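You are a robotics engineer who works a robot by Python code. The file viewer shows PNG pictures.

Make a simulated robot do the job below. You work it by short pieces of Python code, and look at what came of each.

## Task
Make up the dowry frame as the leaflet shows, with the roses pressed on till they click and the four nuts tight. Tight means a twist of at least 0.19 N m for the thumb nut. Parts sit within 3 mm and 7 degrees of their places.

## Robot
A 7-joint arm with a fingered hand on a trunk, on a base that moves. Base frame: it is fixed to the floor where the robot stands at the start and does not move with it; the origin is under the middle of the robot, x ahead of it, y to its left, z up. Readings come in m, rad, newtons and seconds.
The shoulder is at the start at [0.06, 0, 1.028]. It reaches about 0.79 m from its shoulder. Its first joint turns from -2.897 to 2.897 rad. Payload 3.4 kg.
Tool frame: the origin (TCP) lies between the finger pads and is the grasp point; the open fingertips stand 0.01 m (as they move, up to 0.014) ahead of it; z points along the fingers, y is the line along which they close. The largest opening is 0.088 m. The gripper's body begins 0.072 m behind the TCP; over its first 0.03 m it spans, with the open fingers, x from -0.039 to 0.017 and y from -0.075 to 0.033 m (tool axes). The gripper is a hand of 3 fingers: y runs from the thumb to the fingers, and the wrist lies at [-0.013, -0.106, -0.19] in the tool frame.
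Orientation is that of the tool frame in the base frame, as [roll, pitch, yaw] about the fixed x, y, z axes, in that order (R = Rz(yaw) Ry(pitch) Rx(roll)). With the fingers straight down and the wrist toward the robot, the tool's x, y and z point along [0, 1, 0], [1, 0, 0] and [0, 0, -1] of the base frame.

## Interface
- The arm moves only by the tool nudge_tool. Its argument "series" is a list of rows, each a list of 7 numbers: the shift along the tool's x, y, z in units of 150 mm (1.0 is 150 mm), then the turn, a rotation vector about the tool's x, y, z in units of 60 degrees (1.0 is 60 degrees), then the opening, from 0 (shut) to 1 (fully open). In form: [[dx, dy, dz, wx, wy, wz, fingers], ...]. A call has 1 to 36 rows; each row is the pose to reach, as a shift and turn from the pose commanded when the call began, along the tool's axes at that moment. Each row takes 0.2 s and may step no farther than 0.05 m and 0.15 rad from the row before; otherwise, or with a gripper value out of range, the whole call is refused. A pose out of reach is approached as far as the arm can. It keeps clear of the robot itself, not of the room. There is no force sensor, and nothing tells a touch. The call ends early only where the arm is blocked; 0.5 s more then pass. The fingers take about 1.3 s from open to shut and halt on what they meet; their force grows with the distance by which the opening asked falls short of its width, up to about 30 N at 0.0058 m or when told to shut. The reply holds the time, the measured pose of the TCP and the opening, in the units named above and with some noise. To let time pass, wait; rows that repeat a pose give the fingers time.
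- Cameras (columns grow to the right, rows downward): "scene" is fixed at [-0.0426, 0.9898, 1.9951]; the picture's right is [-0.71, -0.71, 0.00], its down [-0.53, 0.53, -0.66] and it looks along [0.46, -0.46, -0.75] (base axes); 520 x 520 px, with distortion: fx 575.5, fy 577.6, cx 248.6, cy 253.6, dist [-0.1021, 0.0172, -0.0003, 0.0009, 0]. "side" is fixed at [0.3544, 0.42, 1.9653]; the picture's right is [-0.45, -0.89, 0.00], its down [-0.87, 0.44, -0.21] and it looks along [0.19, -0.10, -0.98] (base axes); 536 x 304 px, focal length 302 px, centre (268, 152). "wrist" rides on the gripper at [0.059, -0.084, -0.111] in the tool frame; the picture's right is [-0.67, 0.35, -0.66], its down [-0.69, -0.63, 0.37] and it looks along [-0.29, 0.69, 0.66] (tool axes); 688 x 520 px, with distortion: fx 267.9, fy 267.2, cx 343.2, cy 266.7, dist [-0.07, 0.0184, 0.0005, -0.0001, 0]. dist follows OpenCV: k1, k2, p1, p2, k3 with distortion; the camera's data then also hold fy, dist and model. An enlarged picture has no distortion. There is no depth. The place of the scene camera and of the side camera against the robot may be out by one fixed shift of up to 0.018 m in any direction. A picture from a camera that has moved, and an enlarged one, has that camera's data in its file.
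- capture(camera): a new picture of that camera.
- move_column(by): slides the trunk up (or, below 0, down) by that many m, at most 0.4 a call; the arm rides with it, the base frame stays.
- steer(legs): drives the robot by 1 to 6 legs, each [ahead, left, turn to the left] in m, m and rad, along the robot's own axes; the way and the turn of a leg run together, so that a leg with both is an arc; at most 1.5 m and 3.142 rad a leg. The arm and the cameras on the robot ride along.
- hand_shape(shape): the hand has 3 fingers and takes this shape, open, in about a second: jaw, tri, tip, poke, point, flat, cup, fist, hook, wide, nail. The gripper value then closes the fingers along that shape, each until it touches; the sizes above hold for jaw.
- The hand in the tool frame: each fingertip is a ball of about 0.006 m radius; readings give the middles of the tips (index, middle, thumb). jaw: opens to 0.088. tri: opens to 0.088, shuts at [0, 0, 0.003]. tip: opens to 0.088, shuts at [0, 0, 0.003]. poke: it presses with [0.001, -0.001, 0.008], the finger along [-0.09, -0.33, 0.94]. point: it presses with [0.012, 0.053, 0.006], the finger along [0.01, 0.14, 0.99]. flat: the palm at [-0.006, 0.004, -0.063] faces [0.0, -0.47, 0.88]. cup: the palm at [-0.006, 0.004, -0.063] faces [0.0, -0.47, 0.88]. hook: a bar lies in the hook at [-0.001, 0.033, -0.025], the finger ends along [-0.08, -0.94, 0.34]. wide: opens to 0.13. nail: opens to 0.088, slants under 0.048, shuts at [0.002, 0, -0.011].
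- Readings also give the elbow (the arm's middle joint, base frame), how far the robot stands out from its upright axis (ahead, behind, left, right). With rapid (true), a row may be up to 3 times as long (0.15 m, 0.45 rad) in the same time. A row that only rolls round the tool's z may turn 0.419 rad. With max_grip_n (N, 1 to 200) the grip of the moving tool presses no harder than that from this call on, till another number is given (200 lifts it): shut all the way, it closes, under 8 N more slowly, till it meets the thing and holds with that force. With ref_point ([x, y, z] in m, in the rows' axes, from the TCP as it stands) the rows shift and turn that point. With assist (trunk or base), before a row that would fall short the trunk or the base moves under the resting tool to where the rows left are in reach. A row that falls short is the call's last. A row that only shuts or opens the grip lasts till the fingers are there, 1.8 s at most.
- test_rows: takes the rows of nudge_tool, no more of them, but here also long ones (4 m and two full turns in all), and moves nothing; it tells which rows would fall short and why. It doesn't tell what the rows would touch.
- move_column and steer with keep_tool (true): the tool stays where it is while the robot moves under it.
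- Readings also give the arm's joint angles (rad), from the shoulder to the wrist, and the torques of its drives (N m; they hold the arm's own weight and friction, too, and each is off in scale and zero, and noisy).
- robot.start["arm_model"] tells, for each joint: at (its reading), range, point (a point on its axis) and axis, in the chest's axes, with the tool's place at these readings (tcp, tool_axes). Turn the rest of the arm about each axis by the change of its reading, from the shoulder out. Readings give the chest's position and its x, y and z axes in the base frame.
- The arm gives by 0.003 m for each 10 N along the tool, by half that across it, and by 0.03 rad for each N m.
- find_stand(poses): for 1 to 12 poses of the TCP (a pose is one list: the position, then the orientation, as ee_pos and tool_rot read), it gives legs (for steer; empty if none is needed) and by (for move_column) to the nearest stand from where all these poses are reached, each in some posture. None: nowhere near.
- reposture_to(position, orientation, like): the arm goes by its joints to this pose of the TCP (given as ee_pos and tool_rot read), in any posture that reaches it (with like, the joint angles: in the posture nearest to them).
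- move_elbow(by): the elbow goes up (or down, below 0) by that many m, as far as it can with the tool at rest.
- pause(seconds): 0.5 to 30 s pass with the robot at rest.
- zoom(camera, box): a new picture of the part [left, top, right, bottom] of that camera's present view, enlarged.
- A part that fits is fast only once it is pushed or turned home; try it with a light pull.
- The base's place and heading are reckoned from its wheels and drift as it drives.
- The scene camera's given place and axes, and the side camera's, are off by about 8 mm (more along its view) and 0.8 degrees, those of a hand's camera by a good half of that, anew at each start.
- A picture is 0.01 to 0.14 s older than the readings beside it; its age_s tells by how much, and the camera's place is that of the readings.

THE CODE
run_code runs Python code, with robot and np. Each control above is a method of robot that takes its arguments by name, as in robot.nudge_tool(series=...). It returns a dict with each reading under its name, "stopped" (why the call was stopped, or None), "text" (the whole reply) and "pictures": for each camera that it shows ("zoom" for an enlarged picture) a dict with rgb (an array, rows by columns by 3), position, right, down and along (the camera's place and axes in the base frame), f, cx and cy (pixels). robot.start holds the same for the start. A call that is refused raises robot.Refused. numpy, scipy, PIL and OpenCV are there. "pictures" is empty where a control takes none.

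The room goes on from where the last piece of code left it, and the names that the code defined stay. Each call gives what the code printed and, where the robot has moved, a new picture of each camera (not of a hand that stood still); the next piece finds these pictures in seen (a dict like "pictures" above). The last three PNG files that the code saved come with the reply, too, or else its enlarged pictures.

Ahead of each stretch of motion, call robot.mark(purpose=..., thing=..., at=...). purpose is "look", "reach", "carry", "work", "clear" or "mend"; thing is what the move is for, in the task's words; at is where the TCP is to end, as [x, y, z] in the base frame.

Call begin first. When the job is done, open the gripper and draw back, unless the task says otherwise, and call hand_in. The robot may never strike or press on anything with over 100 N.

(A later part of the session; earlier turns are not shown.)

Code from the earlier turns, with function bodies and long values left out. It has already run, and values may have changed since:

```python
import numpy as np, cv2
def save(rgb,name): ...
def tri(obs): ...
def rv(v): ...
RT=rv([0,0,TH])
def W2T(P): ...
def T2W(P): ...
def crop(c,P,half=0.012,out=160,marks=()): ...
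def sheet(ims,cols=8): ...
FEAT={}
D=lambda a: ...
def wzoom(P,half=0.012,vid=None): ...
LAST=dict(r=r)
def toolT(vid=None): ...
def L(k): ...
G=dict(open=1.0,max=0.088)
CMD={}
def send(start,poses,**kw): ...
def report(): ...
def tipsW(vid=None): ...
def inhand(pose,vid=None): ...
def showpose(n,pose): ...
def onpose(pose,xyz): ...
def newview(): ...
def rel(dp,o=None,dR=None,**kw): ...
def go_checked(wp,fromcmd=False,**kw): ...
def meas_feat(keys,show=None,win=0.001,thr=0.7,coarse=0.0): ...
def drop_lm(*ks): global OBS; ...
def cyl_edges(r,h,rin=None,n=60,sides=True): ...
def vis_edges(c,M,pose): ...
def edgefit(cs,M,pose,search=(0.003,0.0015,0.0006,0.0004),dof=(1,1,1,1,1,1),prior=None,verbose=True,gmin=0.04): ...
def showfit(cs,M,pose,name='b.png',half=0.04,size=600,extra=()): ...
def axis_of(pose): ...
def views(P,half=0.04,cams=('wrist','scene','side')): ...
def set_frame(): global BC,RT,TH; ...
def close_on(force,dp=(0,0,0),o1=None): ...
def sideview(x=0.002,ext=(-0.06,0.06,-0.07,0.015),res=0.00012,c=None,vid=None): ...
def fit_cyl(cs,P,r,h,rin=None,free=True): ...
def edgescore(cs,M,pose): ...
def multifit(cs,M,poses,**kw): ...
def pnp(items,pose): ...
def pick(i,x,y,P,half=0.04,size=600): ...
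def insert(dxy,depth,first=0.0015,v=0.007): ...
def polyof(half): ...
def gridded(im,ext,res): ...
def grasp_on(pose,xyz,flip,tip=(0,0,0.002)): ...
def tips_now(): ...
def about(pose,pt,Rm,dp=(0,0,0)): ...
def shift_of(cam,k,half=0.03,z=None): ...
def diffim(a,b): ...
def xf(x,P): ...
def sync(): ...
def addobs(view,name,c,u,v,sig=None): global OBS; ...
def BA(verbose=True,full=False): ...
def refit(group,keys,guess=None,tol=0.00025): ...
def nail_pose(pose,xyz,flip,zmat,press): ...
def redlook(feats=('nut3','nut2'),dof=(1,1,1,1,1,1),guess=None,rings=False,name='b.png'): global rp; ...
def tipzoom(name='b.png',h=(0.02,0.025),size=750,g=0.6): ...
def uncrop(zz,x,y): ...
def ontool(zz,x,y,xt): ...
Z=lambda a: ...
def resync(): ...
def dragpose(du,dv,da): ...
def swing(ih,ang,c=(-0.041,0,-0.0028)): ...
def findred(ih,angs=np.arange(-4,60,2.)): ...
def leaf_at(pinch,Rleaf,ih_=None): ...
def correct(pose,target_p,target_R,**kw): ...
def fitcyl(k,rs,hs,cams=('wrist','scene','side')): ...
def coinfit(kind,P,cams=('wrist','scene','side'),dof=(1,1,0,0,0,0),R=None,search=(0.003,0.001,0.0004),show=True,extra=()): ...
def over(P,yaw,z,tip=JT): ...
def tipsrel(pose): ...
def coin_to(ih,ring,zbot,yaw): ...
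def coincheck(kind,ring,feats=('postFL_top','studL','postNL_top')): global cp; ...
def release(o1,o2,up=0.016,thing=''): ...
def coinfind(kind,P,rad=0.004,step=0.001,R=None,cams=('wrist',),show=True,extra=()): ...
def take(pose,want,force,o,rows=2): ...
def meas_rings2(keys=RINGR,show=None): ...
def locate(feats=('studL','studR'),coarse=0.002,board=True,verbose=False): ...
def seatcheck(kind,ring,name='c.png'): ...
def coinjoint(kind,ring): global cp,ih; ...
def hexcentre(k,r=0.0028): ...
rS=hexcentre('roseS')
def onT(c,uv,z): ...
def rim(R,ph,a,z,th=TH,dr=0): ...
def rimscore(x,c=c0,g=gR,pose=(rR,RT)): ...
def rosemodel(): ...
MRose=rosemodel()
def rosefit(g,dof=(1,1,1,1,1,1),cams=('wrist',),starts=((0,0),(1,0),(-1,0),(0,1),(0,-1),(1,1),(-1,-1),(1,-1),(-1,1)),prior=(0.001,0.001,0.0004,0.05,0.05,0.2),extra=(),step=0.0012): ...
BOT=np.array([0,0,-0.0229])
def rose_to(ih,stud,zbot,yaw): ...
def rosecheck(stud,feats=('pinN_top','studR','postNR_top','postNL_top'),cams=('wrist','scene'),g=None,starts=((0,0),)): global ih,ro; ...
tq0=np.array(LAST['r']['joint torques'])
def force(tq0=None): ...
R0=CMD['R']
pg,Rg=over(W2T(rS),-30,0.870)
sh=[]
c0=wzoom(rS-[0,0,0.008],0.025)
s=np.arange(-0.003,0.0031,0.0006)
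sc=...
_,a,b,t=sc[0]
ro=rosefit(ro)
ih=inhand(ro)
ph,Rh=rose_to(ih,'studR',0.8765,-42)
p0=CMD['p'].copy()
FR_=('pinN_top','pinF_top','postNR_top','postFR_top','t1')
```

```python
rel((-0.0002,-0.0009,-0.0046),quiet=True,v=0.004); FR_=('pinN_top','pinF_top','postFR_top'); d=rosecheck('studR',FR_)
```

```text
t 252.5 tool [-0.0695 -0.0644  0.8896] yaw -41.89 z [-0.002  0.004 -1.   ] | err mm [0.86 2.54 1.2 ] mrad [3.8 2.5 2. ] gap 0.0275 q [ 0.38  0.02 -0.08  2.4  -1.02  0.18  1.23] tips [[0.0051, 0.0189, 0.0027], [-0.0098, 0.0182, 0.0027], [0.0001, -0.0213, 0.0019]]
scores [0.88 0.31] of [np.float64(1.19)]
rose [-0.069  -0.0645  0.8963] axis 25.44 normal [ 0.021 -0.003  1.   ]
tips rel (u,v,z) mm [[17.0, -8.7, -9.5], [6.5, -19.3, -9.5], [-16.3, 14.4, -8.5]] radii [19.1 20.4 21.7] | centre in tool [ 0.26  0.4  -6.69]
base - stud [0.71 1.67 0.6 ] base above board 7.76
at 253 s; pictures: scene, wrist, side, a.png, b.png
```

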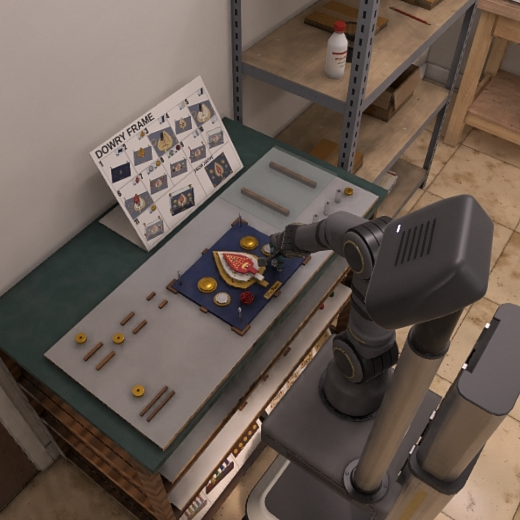

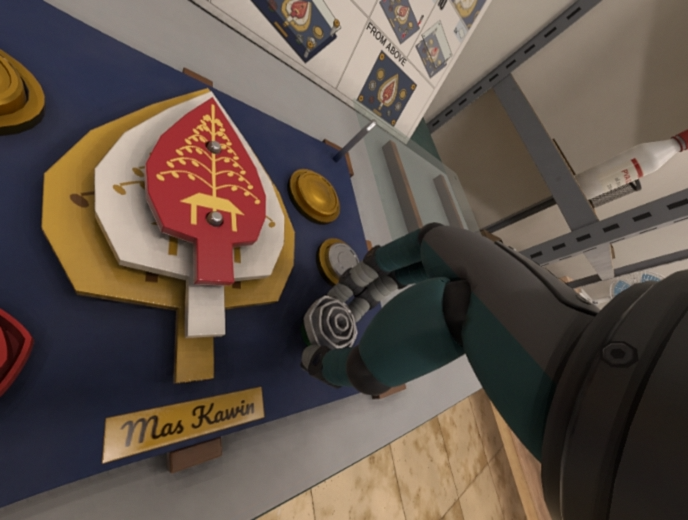

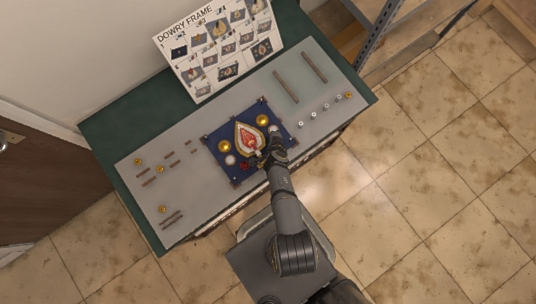

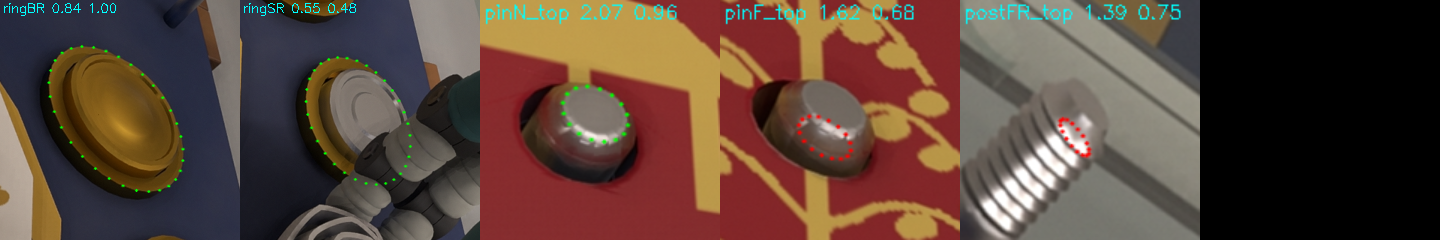

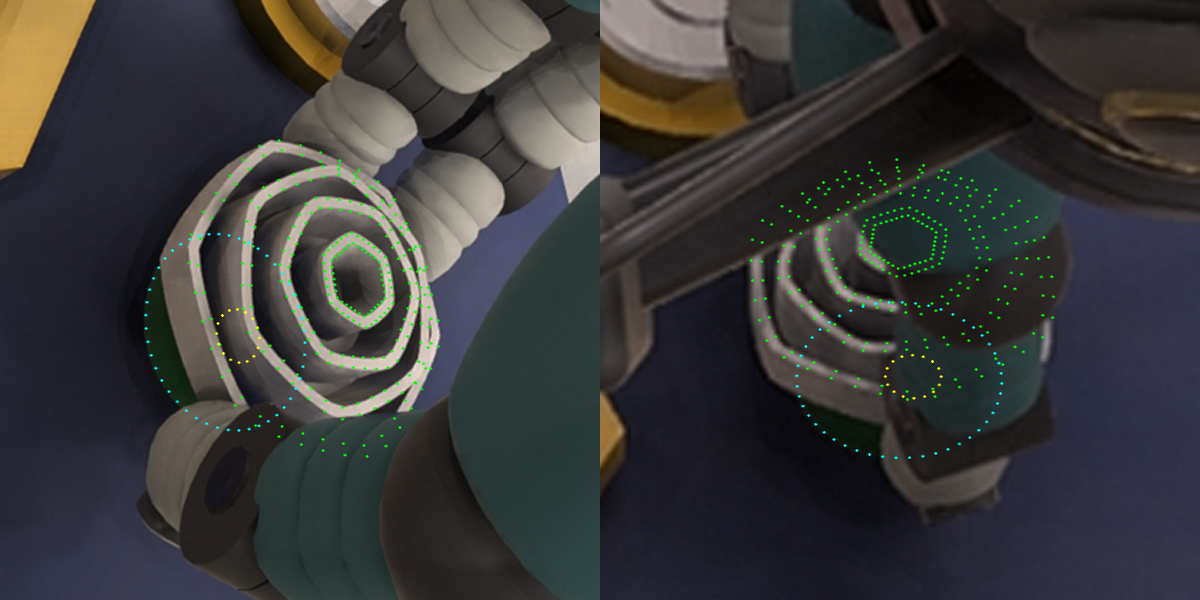

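```python
robot.mark(purpose='work',thing='silver rose',at=list(T2W(CMD['p']-[0,0,0.0075])))
p0=CMD['p']+[-0.0007,-0.0014,0]; R0=CMD['R']
send((CMD['p'],R0,0),[(p0,R0,0),(p0-[0,0,0.001],R0,0),(p0-[0,0,0.003],R0,0),(p0-[0,0,0.005],R0,0)]); newview(); tq0=np.array(LAST['r']['joint torques']); d=rosecheck('studR',FR_,starts=((0,0),(1,0),(-1,0),(0,1),(0,-1)))
```

```text
t 253.7 tool [-0.0695 -0.0664  0.8853] yaw -41.87 z [-0.002  0.004 -1.   ] | err mm [1.55 1.91 1.92] mrad [3.6 2.  2.3] gap 0.0275 q [ 0.38  0.03 -0.09  2.4  -1.07  0.17  1.27] tips [[0.0051, 0.0189, 0.0027], [-0.0098, 0.0182, 0.0027], [0.0001, -0.0213, 0.0019]]
scores [0.88 0.32] of [np.float64(1.2), np.float64(0.89), np.float64(0.93), np.float64(0.85), np.float64(0.95)]
rose [-0.069  -0.067   0.8915] axis 25.62 normal [ 0.02  -0.007  1.   ]
tips rel (u,v,z) mm [[17.0, -8.2, -9.0], [6.5, -18.8, -9.0], [-16.3, 14.9, -8.0]] radii [18.8 19.9 22.1] | centre in tool [-0.08  0.75 -6.2 ]
base - stud [ 0.75 -0.76 -4.17] base above board 2.99
at 254 s; pictures: scene, wrist, side, a.png, b.png
```

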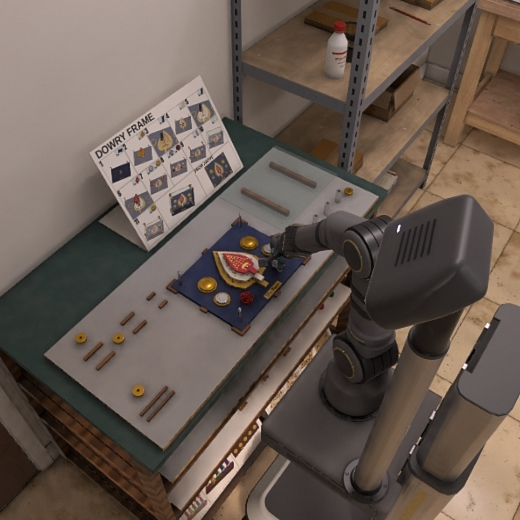

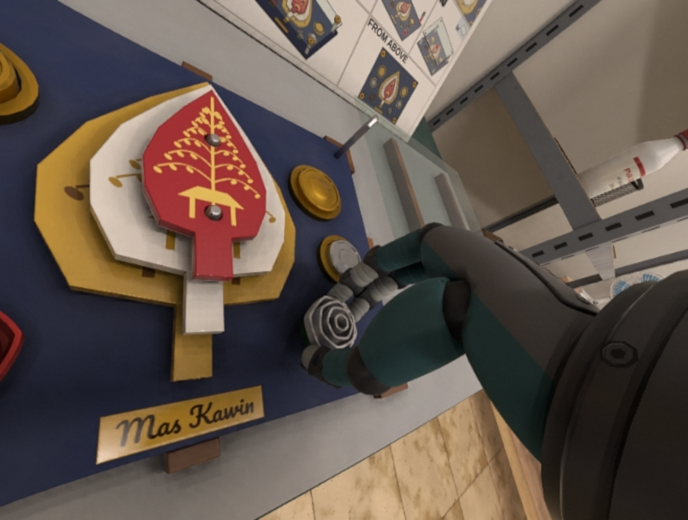

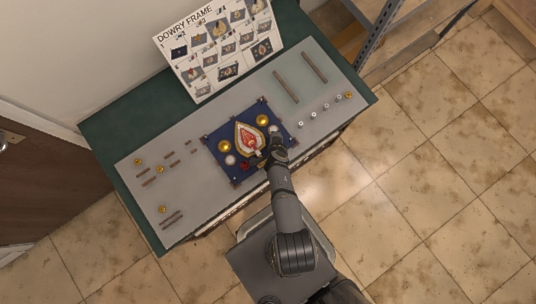

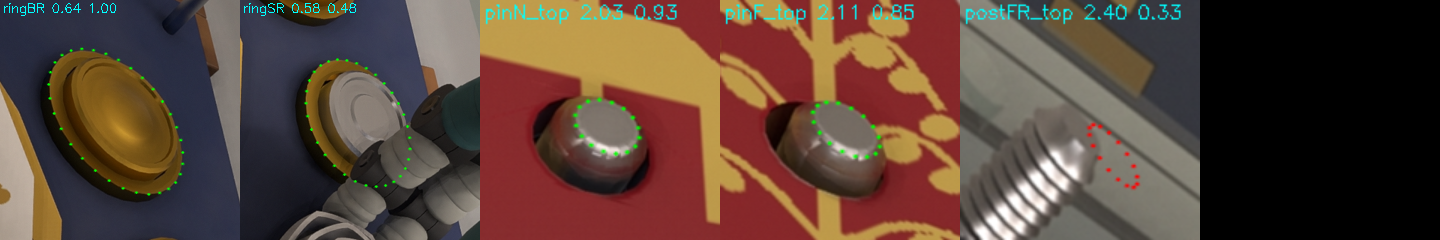

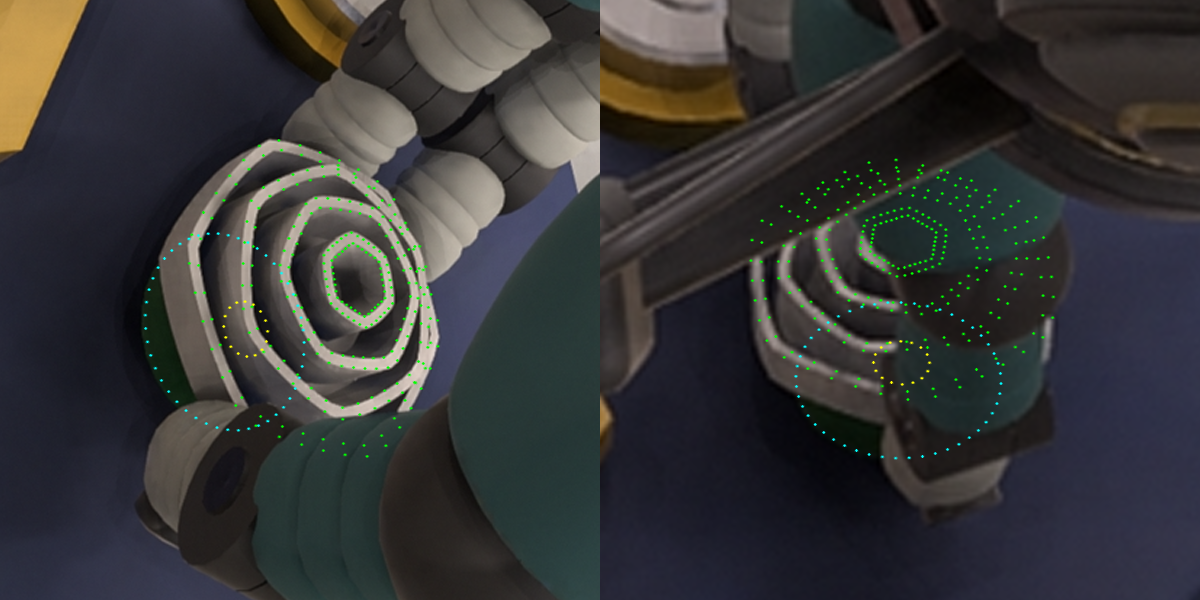

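```python
p0=CMD['p']+[-0.0005,0.0005,0]; R0=CMD['R']
send((CMD['p'],R0,0),[(p0,R0,0),(p0-[0,0,0.003],R0,0),(p0-[0,0,0.0065],R0,0),(p0-[0,0,0.0095],R0,0)],max_grip_n=25); newview(); force(tq0)
g=(T2W(np.r_[L('studR')[:2],0.8893]),RT@Z(axis_of(ro))); d=rosecheck('studR',FR_,g=g,starts=((0,0),(0.7,0),(-0.7,0),(0,0.7),(0,-0.7)))
```

```text
force on tool [3.3 2.7 2.1] moment [-0.04  0.15 -0.04] dtq [ 1.61  0.95 -1.3   1.28 -0.1   0.8  -0.08]
board moved by 1.07 mm -> [-1.2   4.96  2.28] n 7 res 7e-05
t 255.0 tool [-0.0707 -0.0634  0.8764] yaw -41.99 z [ 0.002  0.004 -1.   ] | err mm [1.67 3.43 2.53] mrad [ 4.1 -1.6  4.8] gap 0.013 q [ 0.36  0.06 -0.11  2.41 -1.28  0.15  1.49] tips [[0.0022, 0.0056, 0.0006], [-0.0091, 0.005, 0.0004], [-0.0001, -0.0011, -0.0029]]
scores [0.14 0.22] of [np.float64(0.32), np.float64(0.31), np.float64(0.33), np.float64(0.36), np.float64(0.28)]
rose [-0.0712 -0.0645  0.8891] axis 22.69 normal [0.034 0.003 0.999]
tips rel (u,v,z) mm [[6.1, -1.0, -13.3], [-1.9, -9.0, -13.1], [-0.4, 1.7, -9.8]] radii [6.2 9.2 1.8] | centre in tool [ -1.06   0.34 -12.66]
base - stud [-1.74  1.56 -6.59] base above board 0.57
at 255 s; pictures: scene, wrist, side, a.png, b.png
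```

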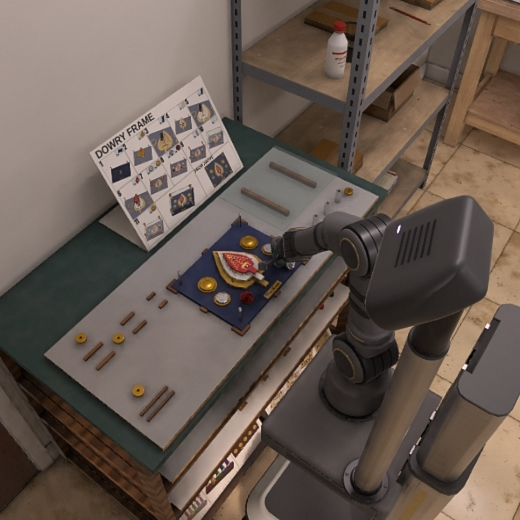

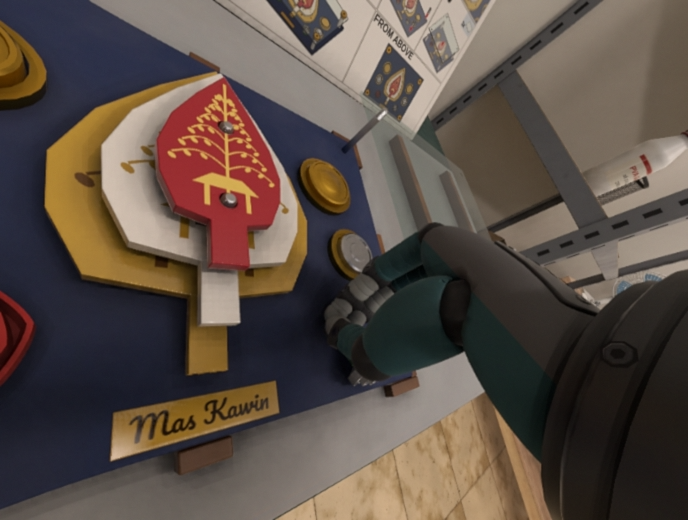

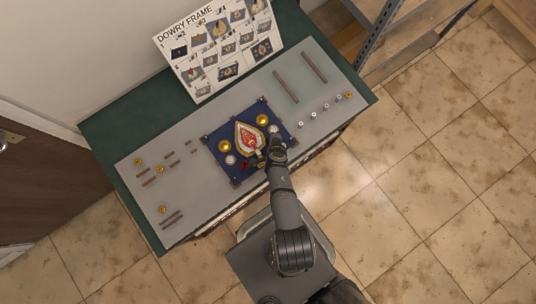

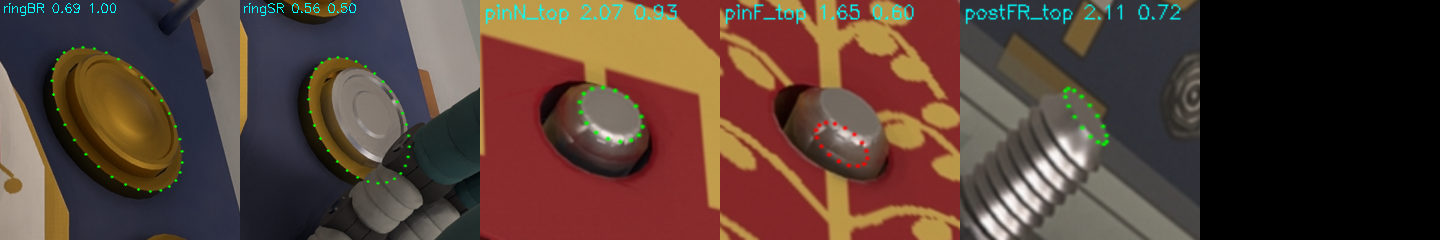

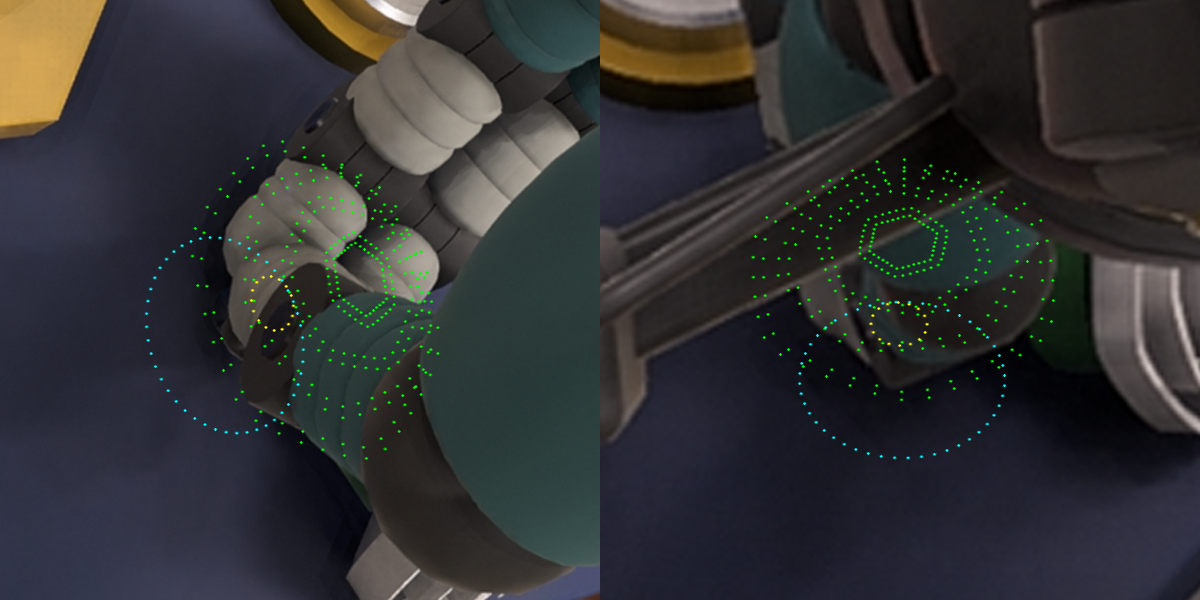

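```python
P=T2W([-0.09,-0.09,0.88]); cs=views(P,0.06); save(sheet([crop(c,P,0.06,600) for c in cs],3),'b.png'); print(W2T(tipsW()).round(4))
```

```text
[[-0.0651 -0.0655  0.8758]
 [-0.0731 -0.0735  0.876 ]
 [-0.0716 -0.0628  0.8793]]
at 255 s; pictures: b.png
```

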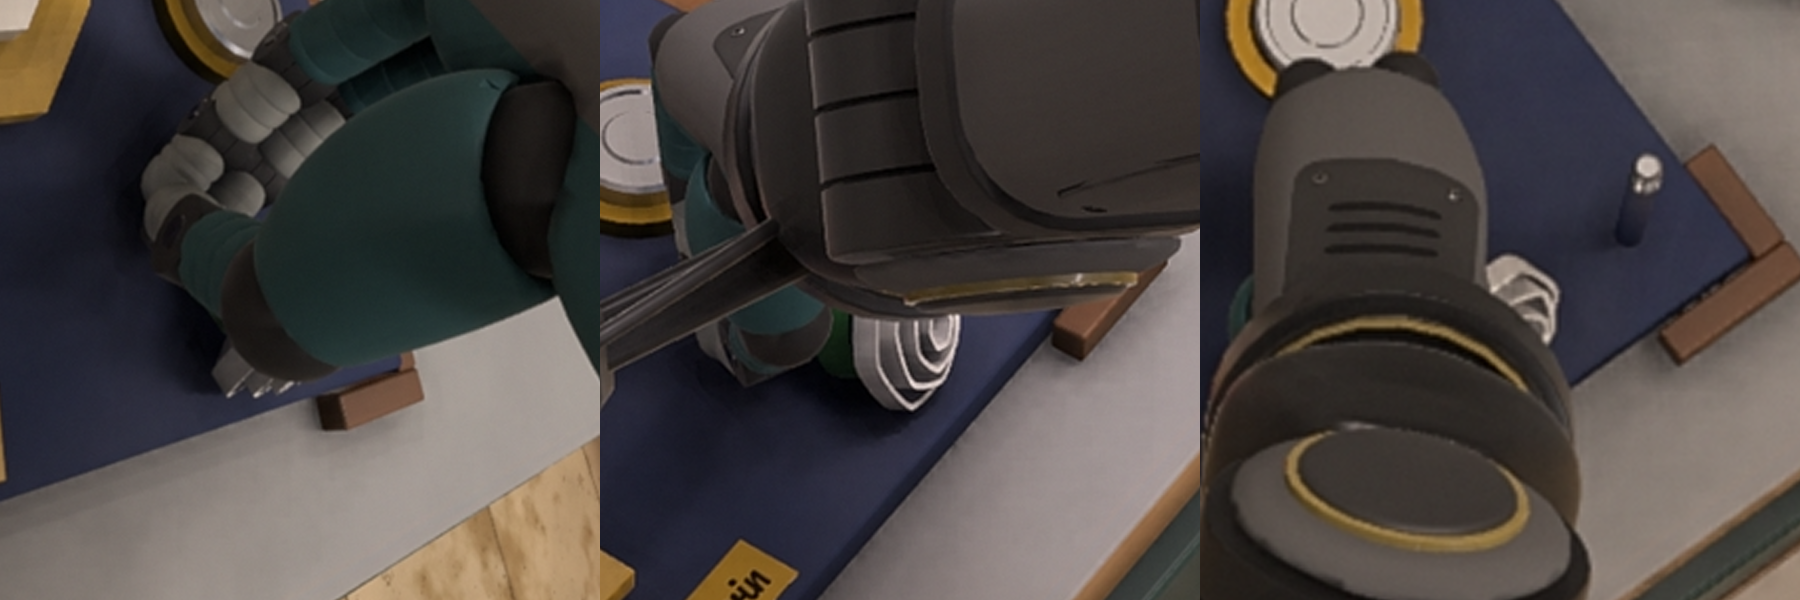

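```python
p0=CMD['p'].copy(); R0=CMD['R']; robot.mark(purpose='mend',thing='silver rose',at=list(T2W(p0+[-0.015,-0.015,0.05])))
send((p0,R0,0),[(p0,R0,0.13),(p0+[0.001,0.001,0.004],R0,0.13),(p0+[0.002,0.002,0.016],R0,0.13),(p0+[0,0,0.036],R0,0.3),(p0+[-0.008,-0.008,0.052],R0,0.5),(p0+[-0.018,-0.018,0.058],R0,0.58)],max_grip_n=4); newview()
locate(('pinN_top','studR','postNR_top')); P=T2W([-0.085,-0.085,0.878]); cs=views(P,0.045); save(sheet([crop(c,P,0.045,600) for c in cs],3),'b.png')
```

```text
t 256.9 tool [-0.0884 -0.0833  0.9329] yaw -42.07 z [-0.     0.004 -1.   ] | err mm [2.02 1.51 1.03] mrad [4.4 0.2 3.6] gap 0.0509 q [ 0.36 -0.13 -0.2   2.38 -0.45  0.28  0.56] tips [[0.005, 0.0317, 0.0034], [-0.0095, 0.0324, 0.0021], [0.0003, -0.0319, 0.0038]]
at 257 s; pictures: scene, wrist, side, a.png, b.png
```

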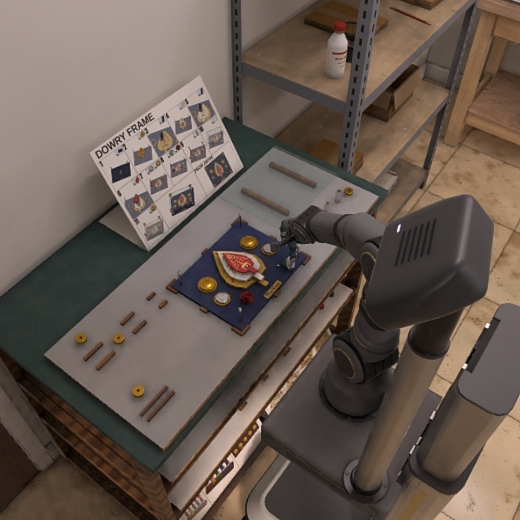

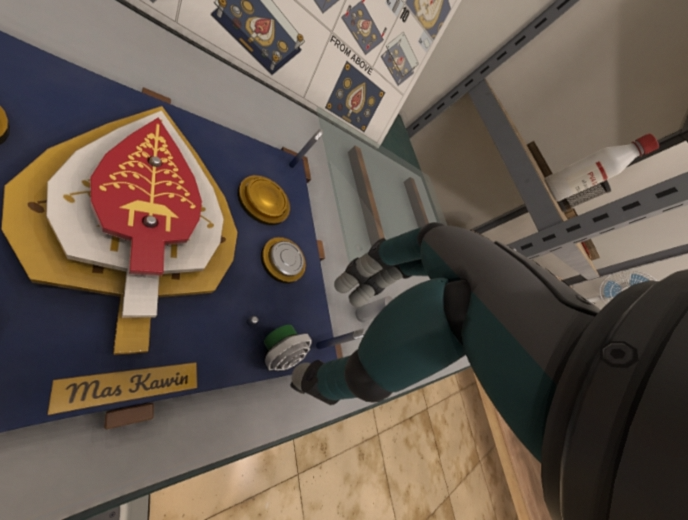

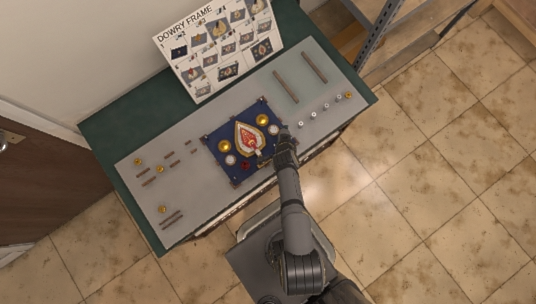

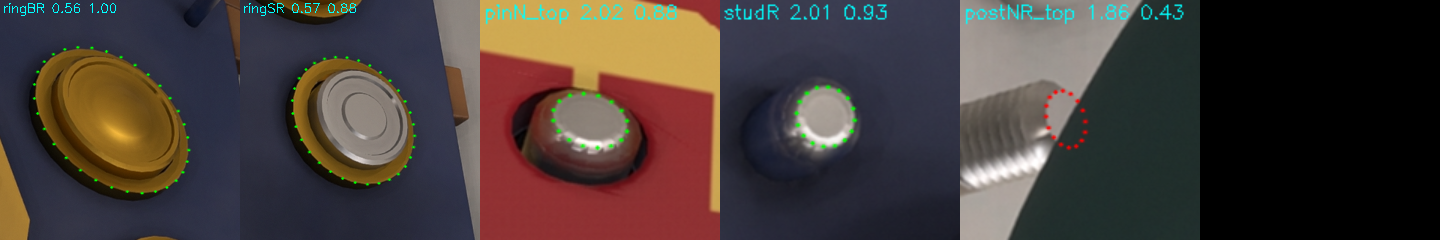

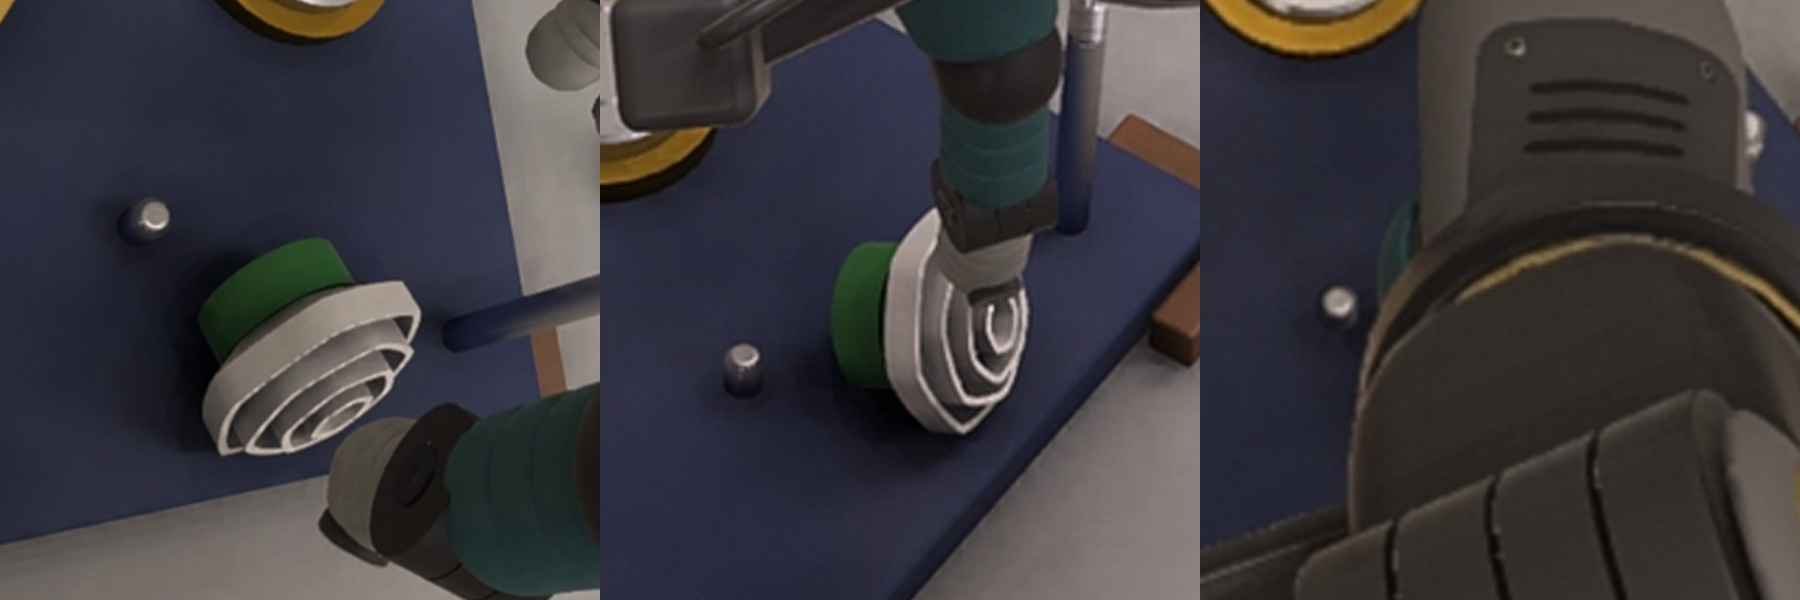

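```python
zw=(cs[0],P,0.045,600); zs_=(cs[1],P,0.045,600)
top,e1=tri([(cs[0],*uncrop(zw,336,418)),(cs[1],*uncrop(zs_,405,322))]); bot,e2=tri([(cs[0],*uncrop(zw,262,280)),(cs[1],*uncrop(zs_,262,315))]); print(W2T(top),W2T(bot),e1,e2,np.linalg.norm(top-bot))
n_=(top-bot)/np.linalg.norm(top-bot); xx=np.cross([0,0,1],n_); xx/=np.linalg.norm(xx); Rr=np.stack([xx,np.cross(n_,xx),n_],1)
ce=cyl_edges(0.011,0.0001); Mb=[ce[0][1::2]+[0,0,-0.0226],ce[1][1::2],ce[2][1::2],ce[2][1::2]]
MRose2=[np.vstack([MRose[i],Mb[i]]) for i in range(4)]
st_=[(top+RT@[a,b,c_],Rr@Z(t)@rv([tx,ty,0])) for t in range(0,60,10) for a,b,c_ in((0,0,0),) for tx in(-0.12,0,0.12) for ty in(-0.12,0,0.12)]
sc=[edgescore(cs[:2],MRose2,g).sum() for g in st_]; best=[st_[i] for i in np.argsort(sc)[::-1][:8]]
ro=multifit(cs[:2],MRose2,best,search=(0.0015,0.0008,0.0004,0.0003)); showpose('rose',ro); print(onpose(ro,BOT),onpose(ro,[0,0,-0.008]))
showfit(cs[:2],MRose2,ro,half=0.03,size=700)
```

```text
[-0.1028703  -0.08532824  0.88445867] [-0.08144637 -0.08014745  0.87645179] [0.0005020713069613326, 0.0005020713069613183] [0.00012634560750237508, 0.0001263456075022602] 0.02345071104407281
scores [0.74 0.57] of [np.float64(1.31), np.float64(1.3), np.float64(1.31), np.float64(1.3), np.float64(1.31), np.float64(1.29), np.float64(1.31), np.float64(1.2)]
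rose [-0.1034 -0.0851  0.886 ] axis -78.47 normal [-0.902 -0.19   0.387]
[-0.08273246 -0.08070012  0.87717936] [-0.09617376 -0.08353382  0.88295098]
at 257 s; pictures: b.png
```

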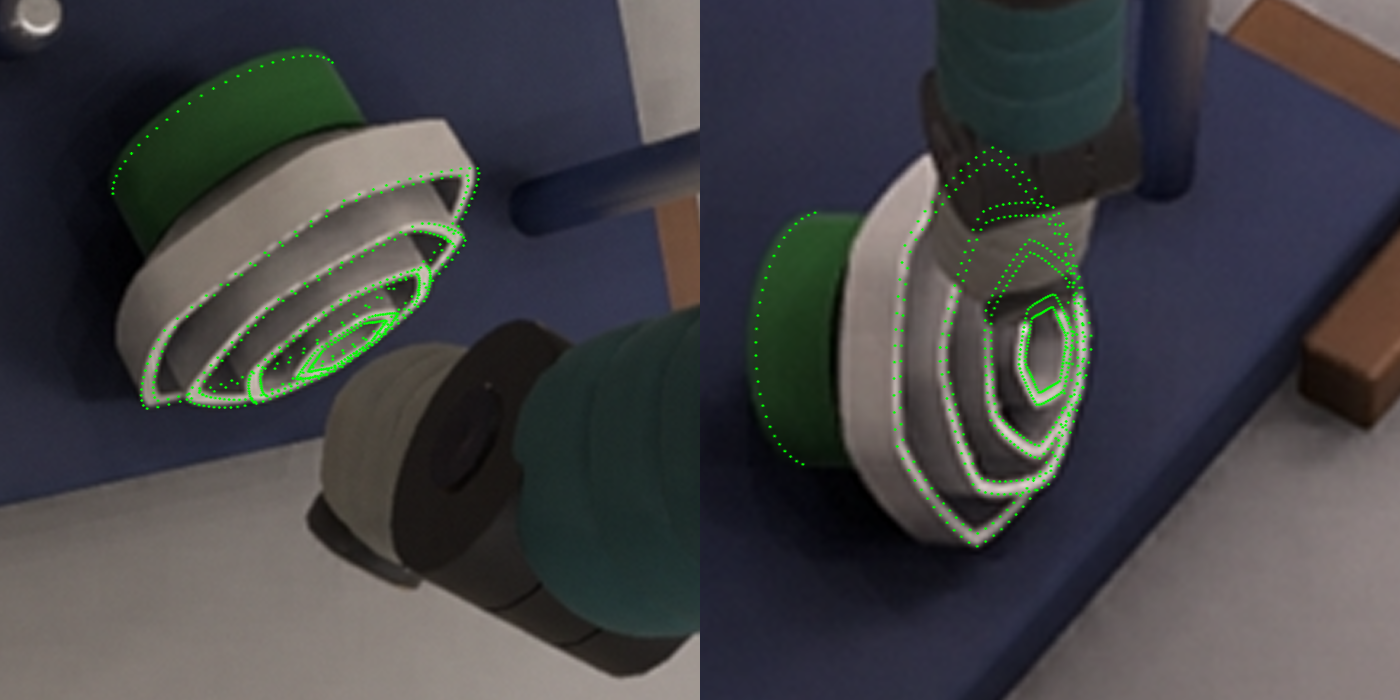

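```python
nT=RT.T@ro[1][:,2]; hd=np.degrees(np.arctan2(-nT[1],-nT[0])); av=np.array([np.cos(np.radians(hd)),np.sin(np.radians(hd)),0])
dn=np.array([0,0,-1.])+nT*nT[2]; dn/=np.linalg.norm(dn); O=onpose(ro,BOT)+0.011*dn; O[2]=0.8665; print(hd,O)
Rk=D(hd-180); PAIR=np.array([-0.002,0.031,0.0033]); at=lambda a,z:O+av*a*1e-3+[0,0,z*1e-3]-Rk@PAIR
p0,R0=toolT(); print(LAST['r']['text'].split('joints allow')[1][:60])
robot.mark(purpose='mend',thing='silver rose',at=list(T2W(at(2,30))))
wp=[((p0+at(-28,60))/2+[0,0,0.004],D(-105),0.56),(at(-28,58),Rk,0.56),(at(-28,24),Rk,0.56)]
go_checked(wp,v=0.02,w=0.145,quiet=True)
locate(('pinN_top','studR','postNR_top','postFR_top')); cs=views(ro[0],0.03); ro=edgefit(cs[:2],MRose2,ro,search=(0.0008,0.0004),dof=(1,1,1,0,0,0)); showpose('rose',ro); showfit(cs,MRose2,ro,half=0.04,size=520)
tw=W2T(tipsW()); print(np.round([[(t-O)@av*1e3,np.cross(av,t-O)[2]*1e3,(t-O)[2]*1e3] for t in tw],1))
```

```text
11.904821086343633 [-0.08690175 -0.08157909  0.8665    ]
 a turn about the tool's z of: [0.0, 0.0]
trunk travel left 
t 260.9 tool [-0.0831 -0.0833  0.8939] yaw -167.9 z [ 0.001 -0.007 -1.   ] | err mm [ 0.47 -0.39  0.11] mrad [-7.  -1.2  3.5] gap 0.0486 q [ 0.42  0.58  0.06  1.6  -0.38  1.54  2.68] tips [[0.005, 0.0317, 0.0034], [-0.0089, 0.0305, 0.0042], [0.0002, -0.0322, 0.002]]
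edgefit n [3, 601] within 0.15mm 0.37
rose [-0.1031 -0.0855  0.8853] axis -78.47 normal [-0.902 -0.19   0.387]
[[-28.3  -7.6  24.1]
 [-27.1   6.3  23.2]
 [ 35.6  -2.6  25.4]]
at 261 s; pictures: scene, wrist, side, a.png, b.png
```

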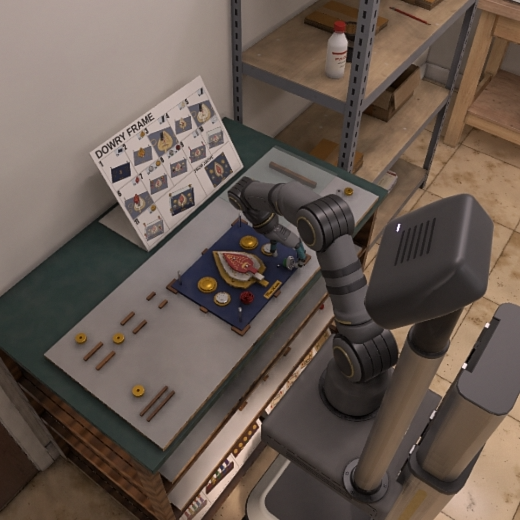

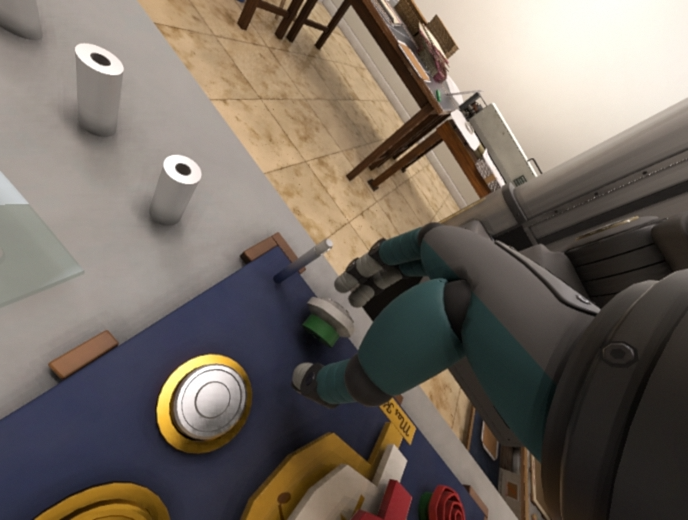

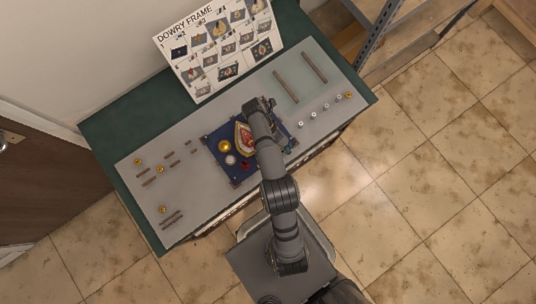

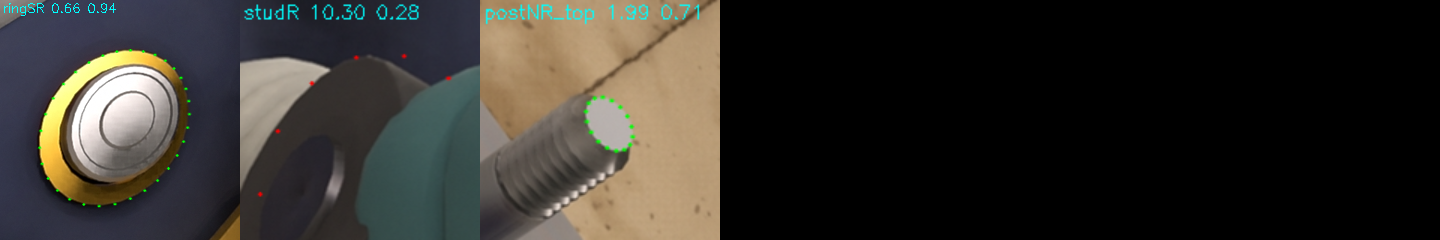

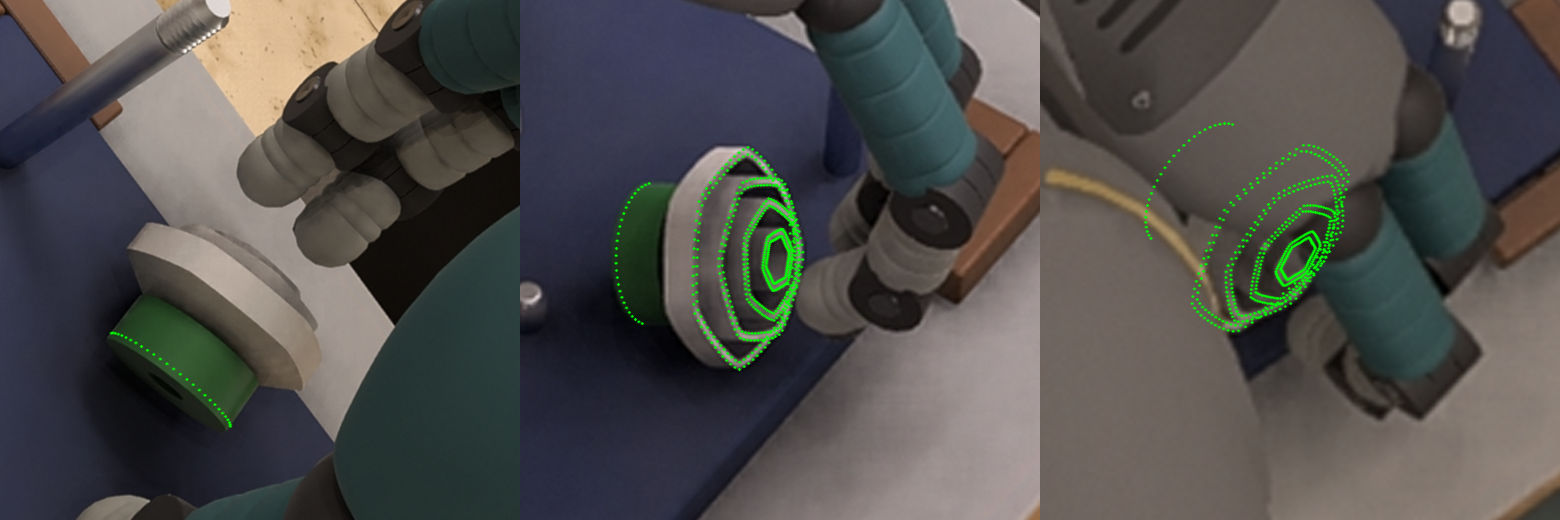

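```python
print(toolT())
print(O, av, Rk)
```

```text
(array([-0.08308052, -0.08330744,  0.89391301]), array([[ 2.09685993e-01, -9.77768038e-01,  1.20364404e-03],
       [-9.77743108e-01, -2.09689249e-01, -6.98813197e-03],
       [ 7.08516329e-03,  2.88458730e-04, -9.99974858e-01]]))
[-0.08690175 -0.08157909  0.8665    ] [0.97849163 0.20628652 0.        ] [[ 0.20628652 -0.97849163  0.        ]
 [-0.97849163 -0.20628652  0.        ]
 [ 0.          0.         -1.        ]]
at 261 s; pictures: none, as the robot has not moved
```

```python
newview()
P=T2W([-0.095,-0.083,0.88])
cs=[c for c in views(P,0.06,('wrist','scene','side')) if c is not None]
save(sheet([crop(c,P,0.06,600,[]) for c in cs],len(cs)),'a.png')
print(tipsW())
```

```text
[[0.52858458 0.25325466 0.88911892]
 [0.52465478 0.26663533 0.88822201]
 [0.58637148 0.2809503  0.89047386]]
at 261 s; pictures: a.png
```

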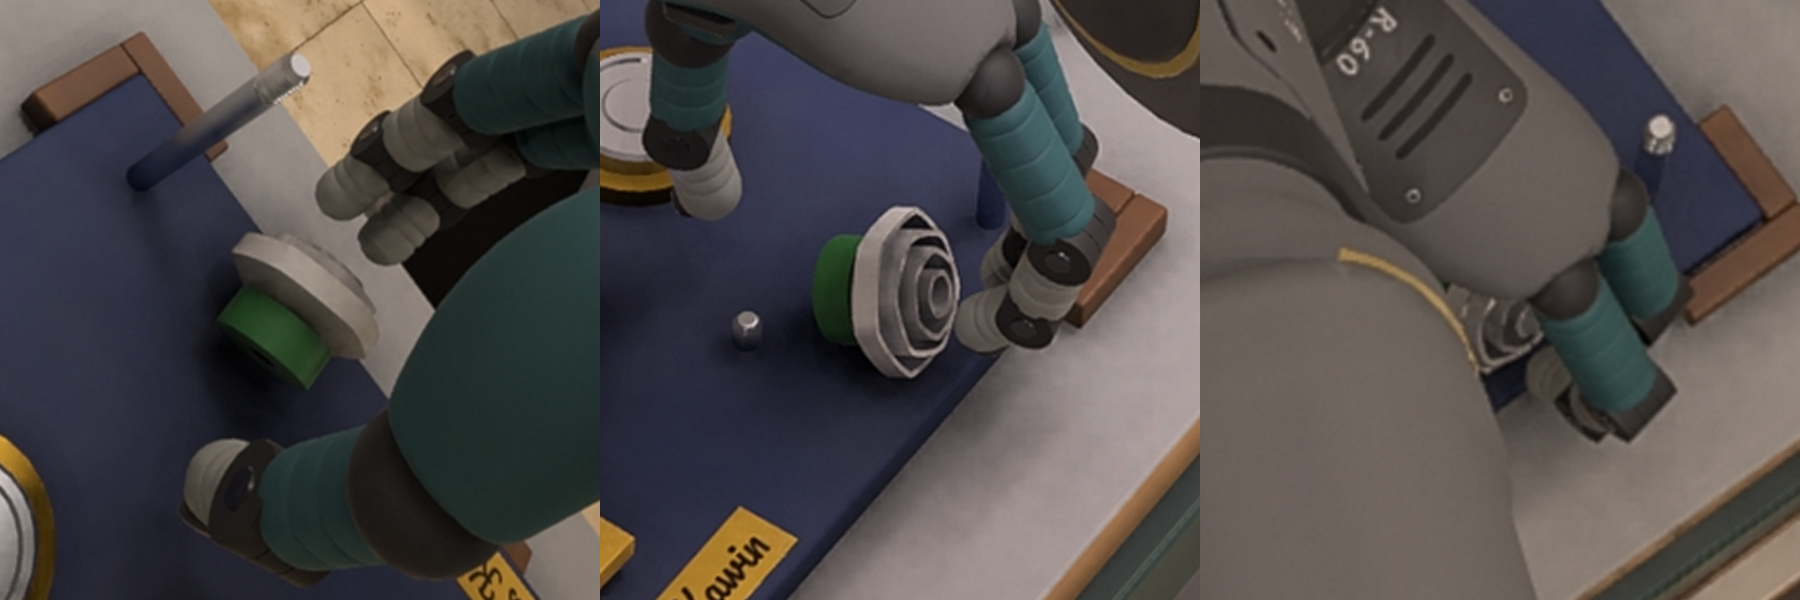

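```python
robot.mark(purpose='mend',thing='silver rose',at=list(T2W(at(2,30.2))))
st=(CMD['p'],CMD['R'],G['open'])
ps=[(at(a,z),Rk,0.56) for a,z in [(-26,21.5),(-22,21.2),(-17,25.4),(-10.9,28.5),(-4.7,30.2),(2,30.2)]]
r=send(st,ps); newview(); report()
P=T2W([-0.08,-0.08,0.88])
cs=[c for c in views(P,0.06,('wrist','scene','side')) if c is not None]
save(sheet([crop(c,P,0.06,600,[]) for c in cs],len(cs)),'a.png')
```

```text
t 262.6 tool [-0.0535 -0.0775  0.8987] yaw -167.96 z [-0.001 -0.007 -1.   ] | err mm [ 0.74 -0.76 -1.33] mrad [-7.   1.3  2.4] gap 0.0486 q [ 0.38  0.66  0.06  1.44 -0.36  1.62  2.69] tips [[0.005, 0.0317, 0.0034], [-0.0089, 0.0305, 0.0042], [0.0002, -0.0322, 0.002]]
at 263 s; pictures: scene, wrist, side, a.png
```

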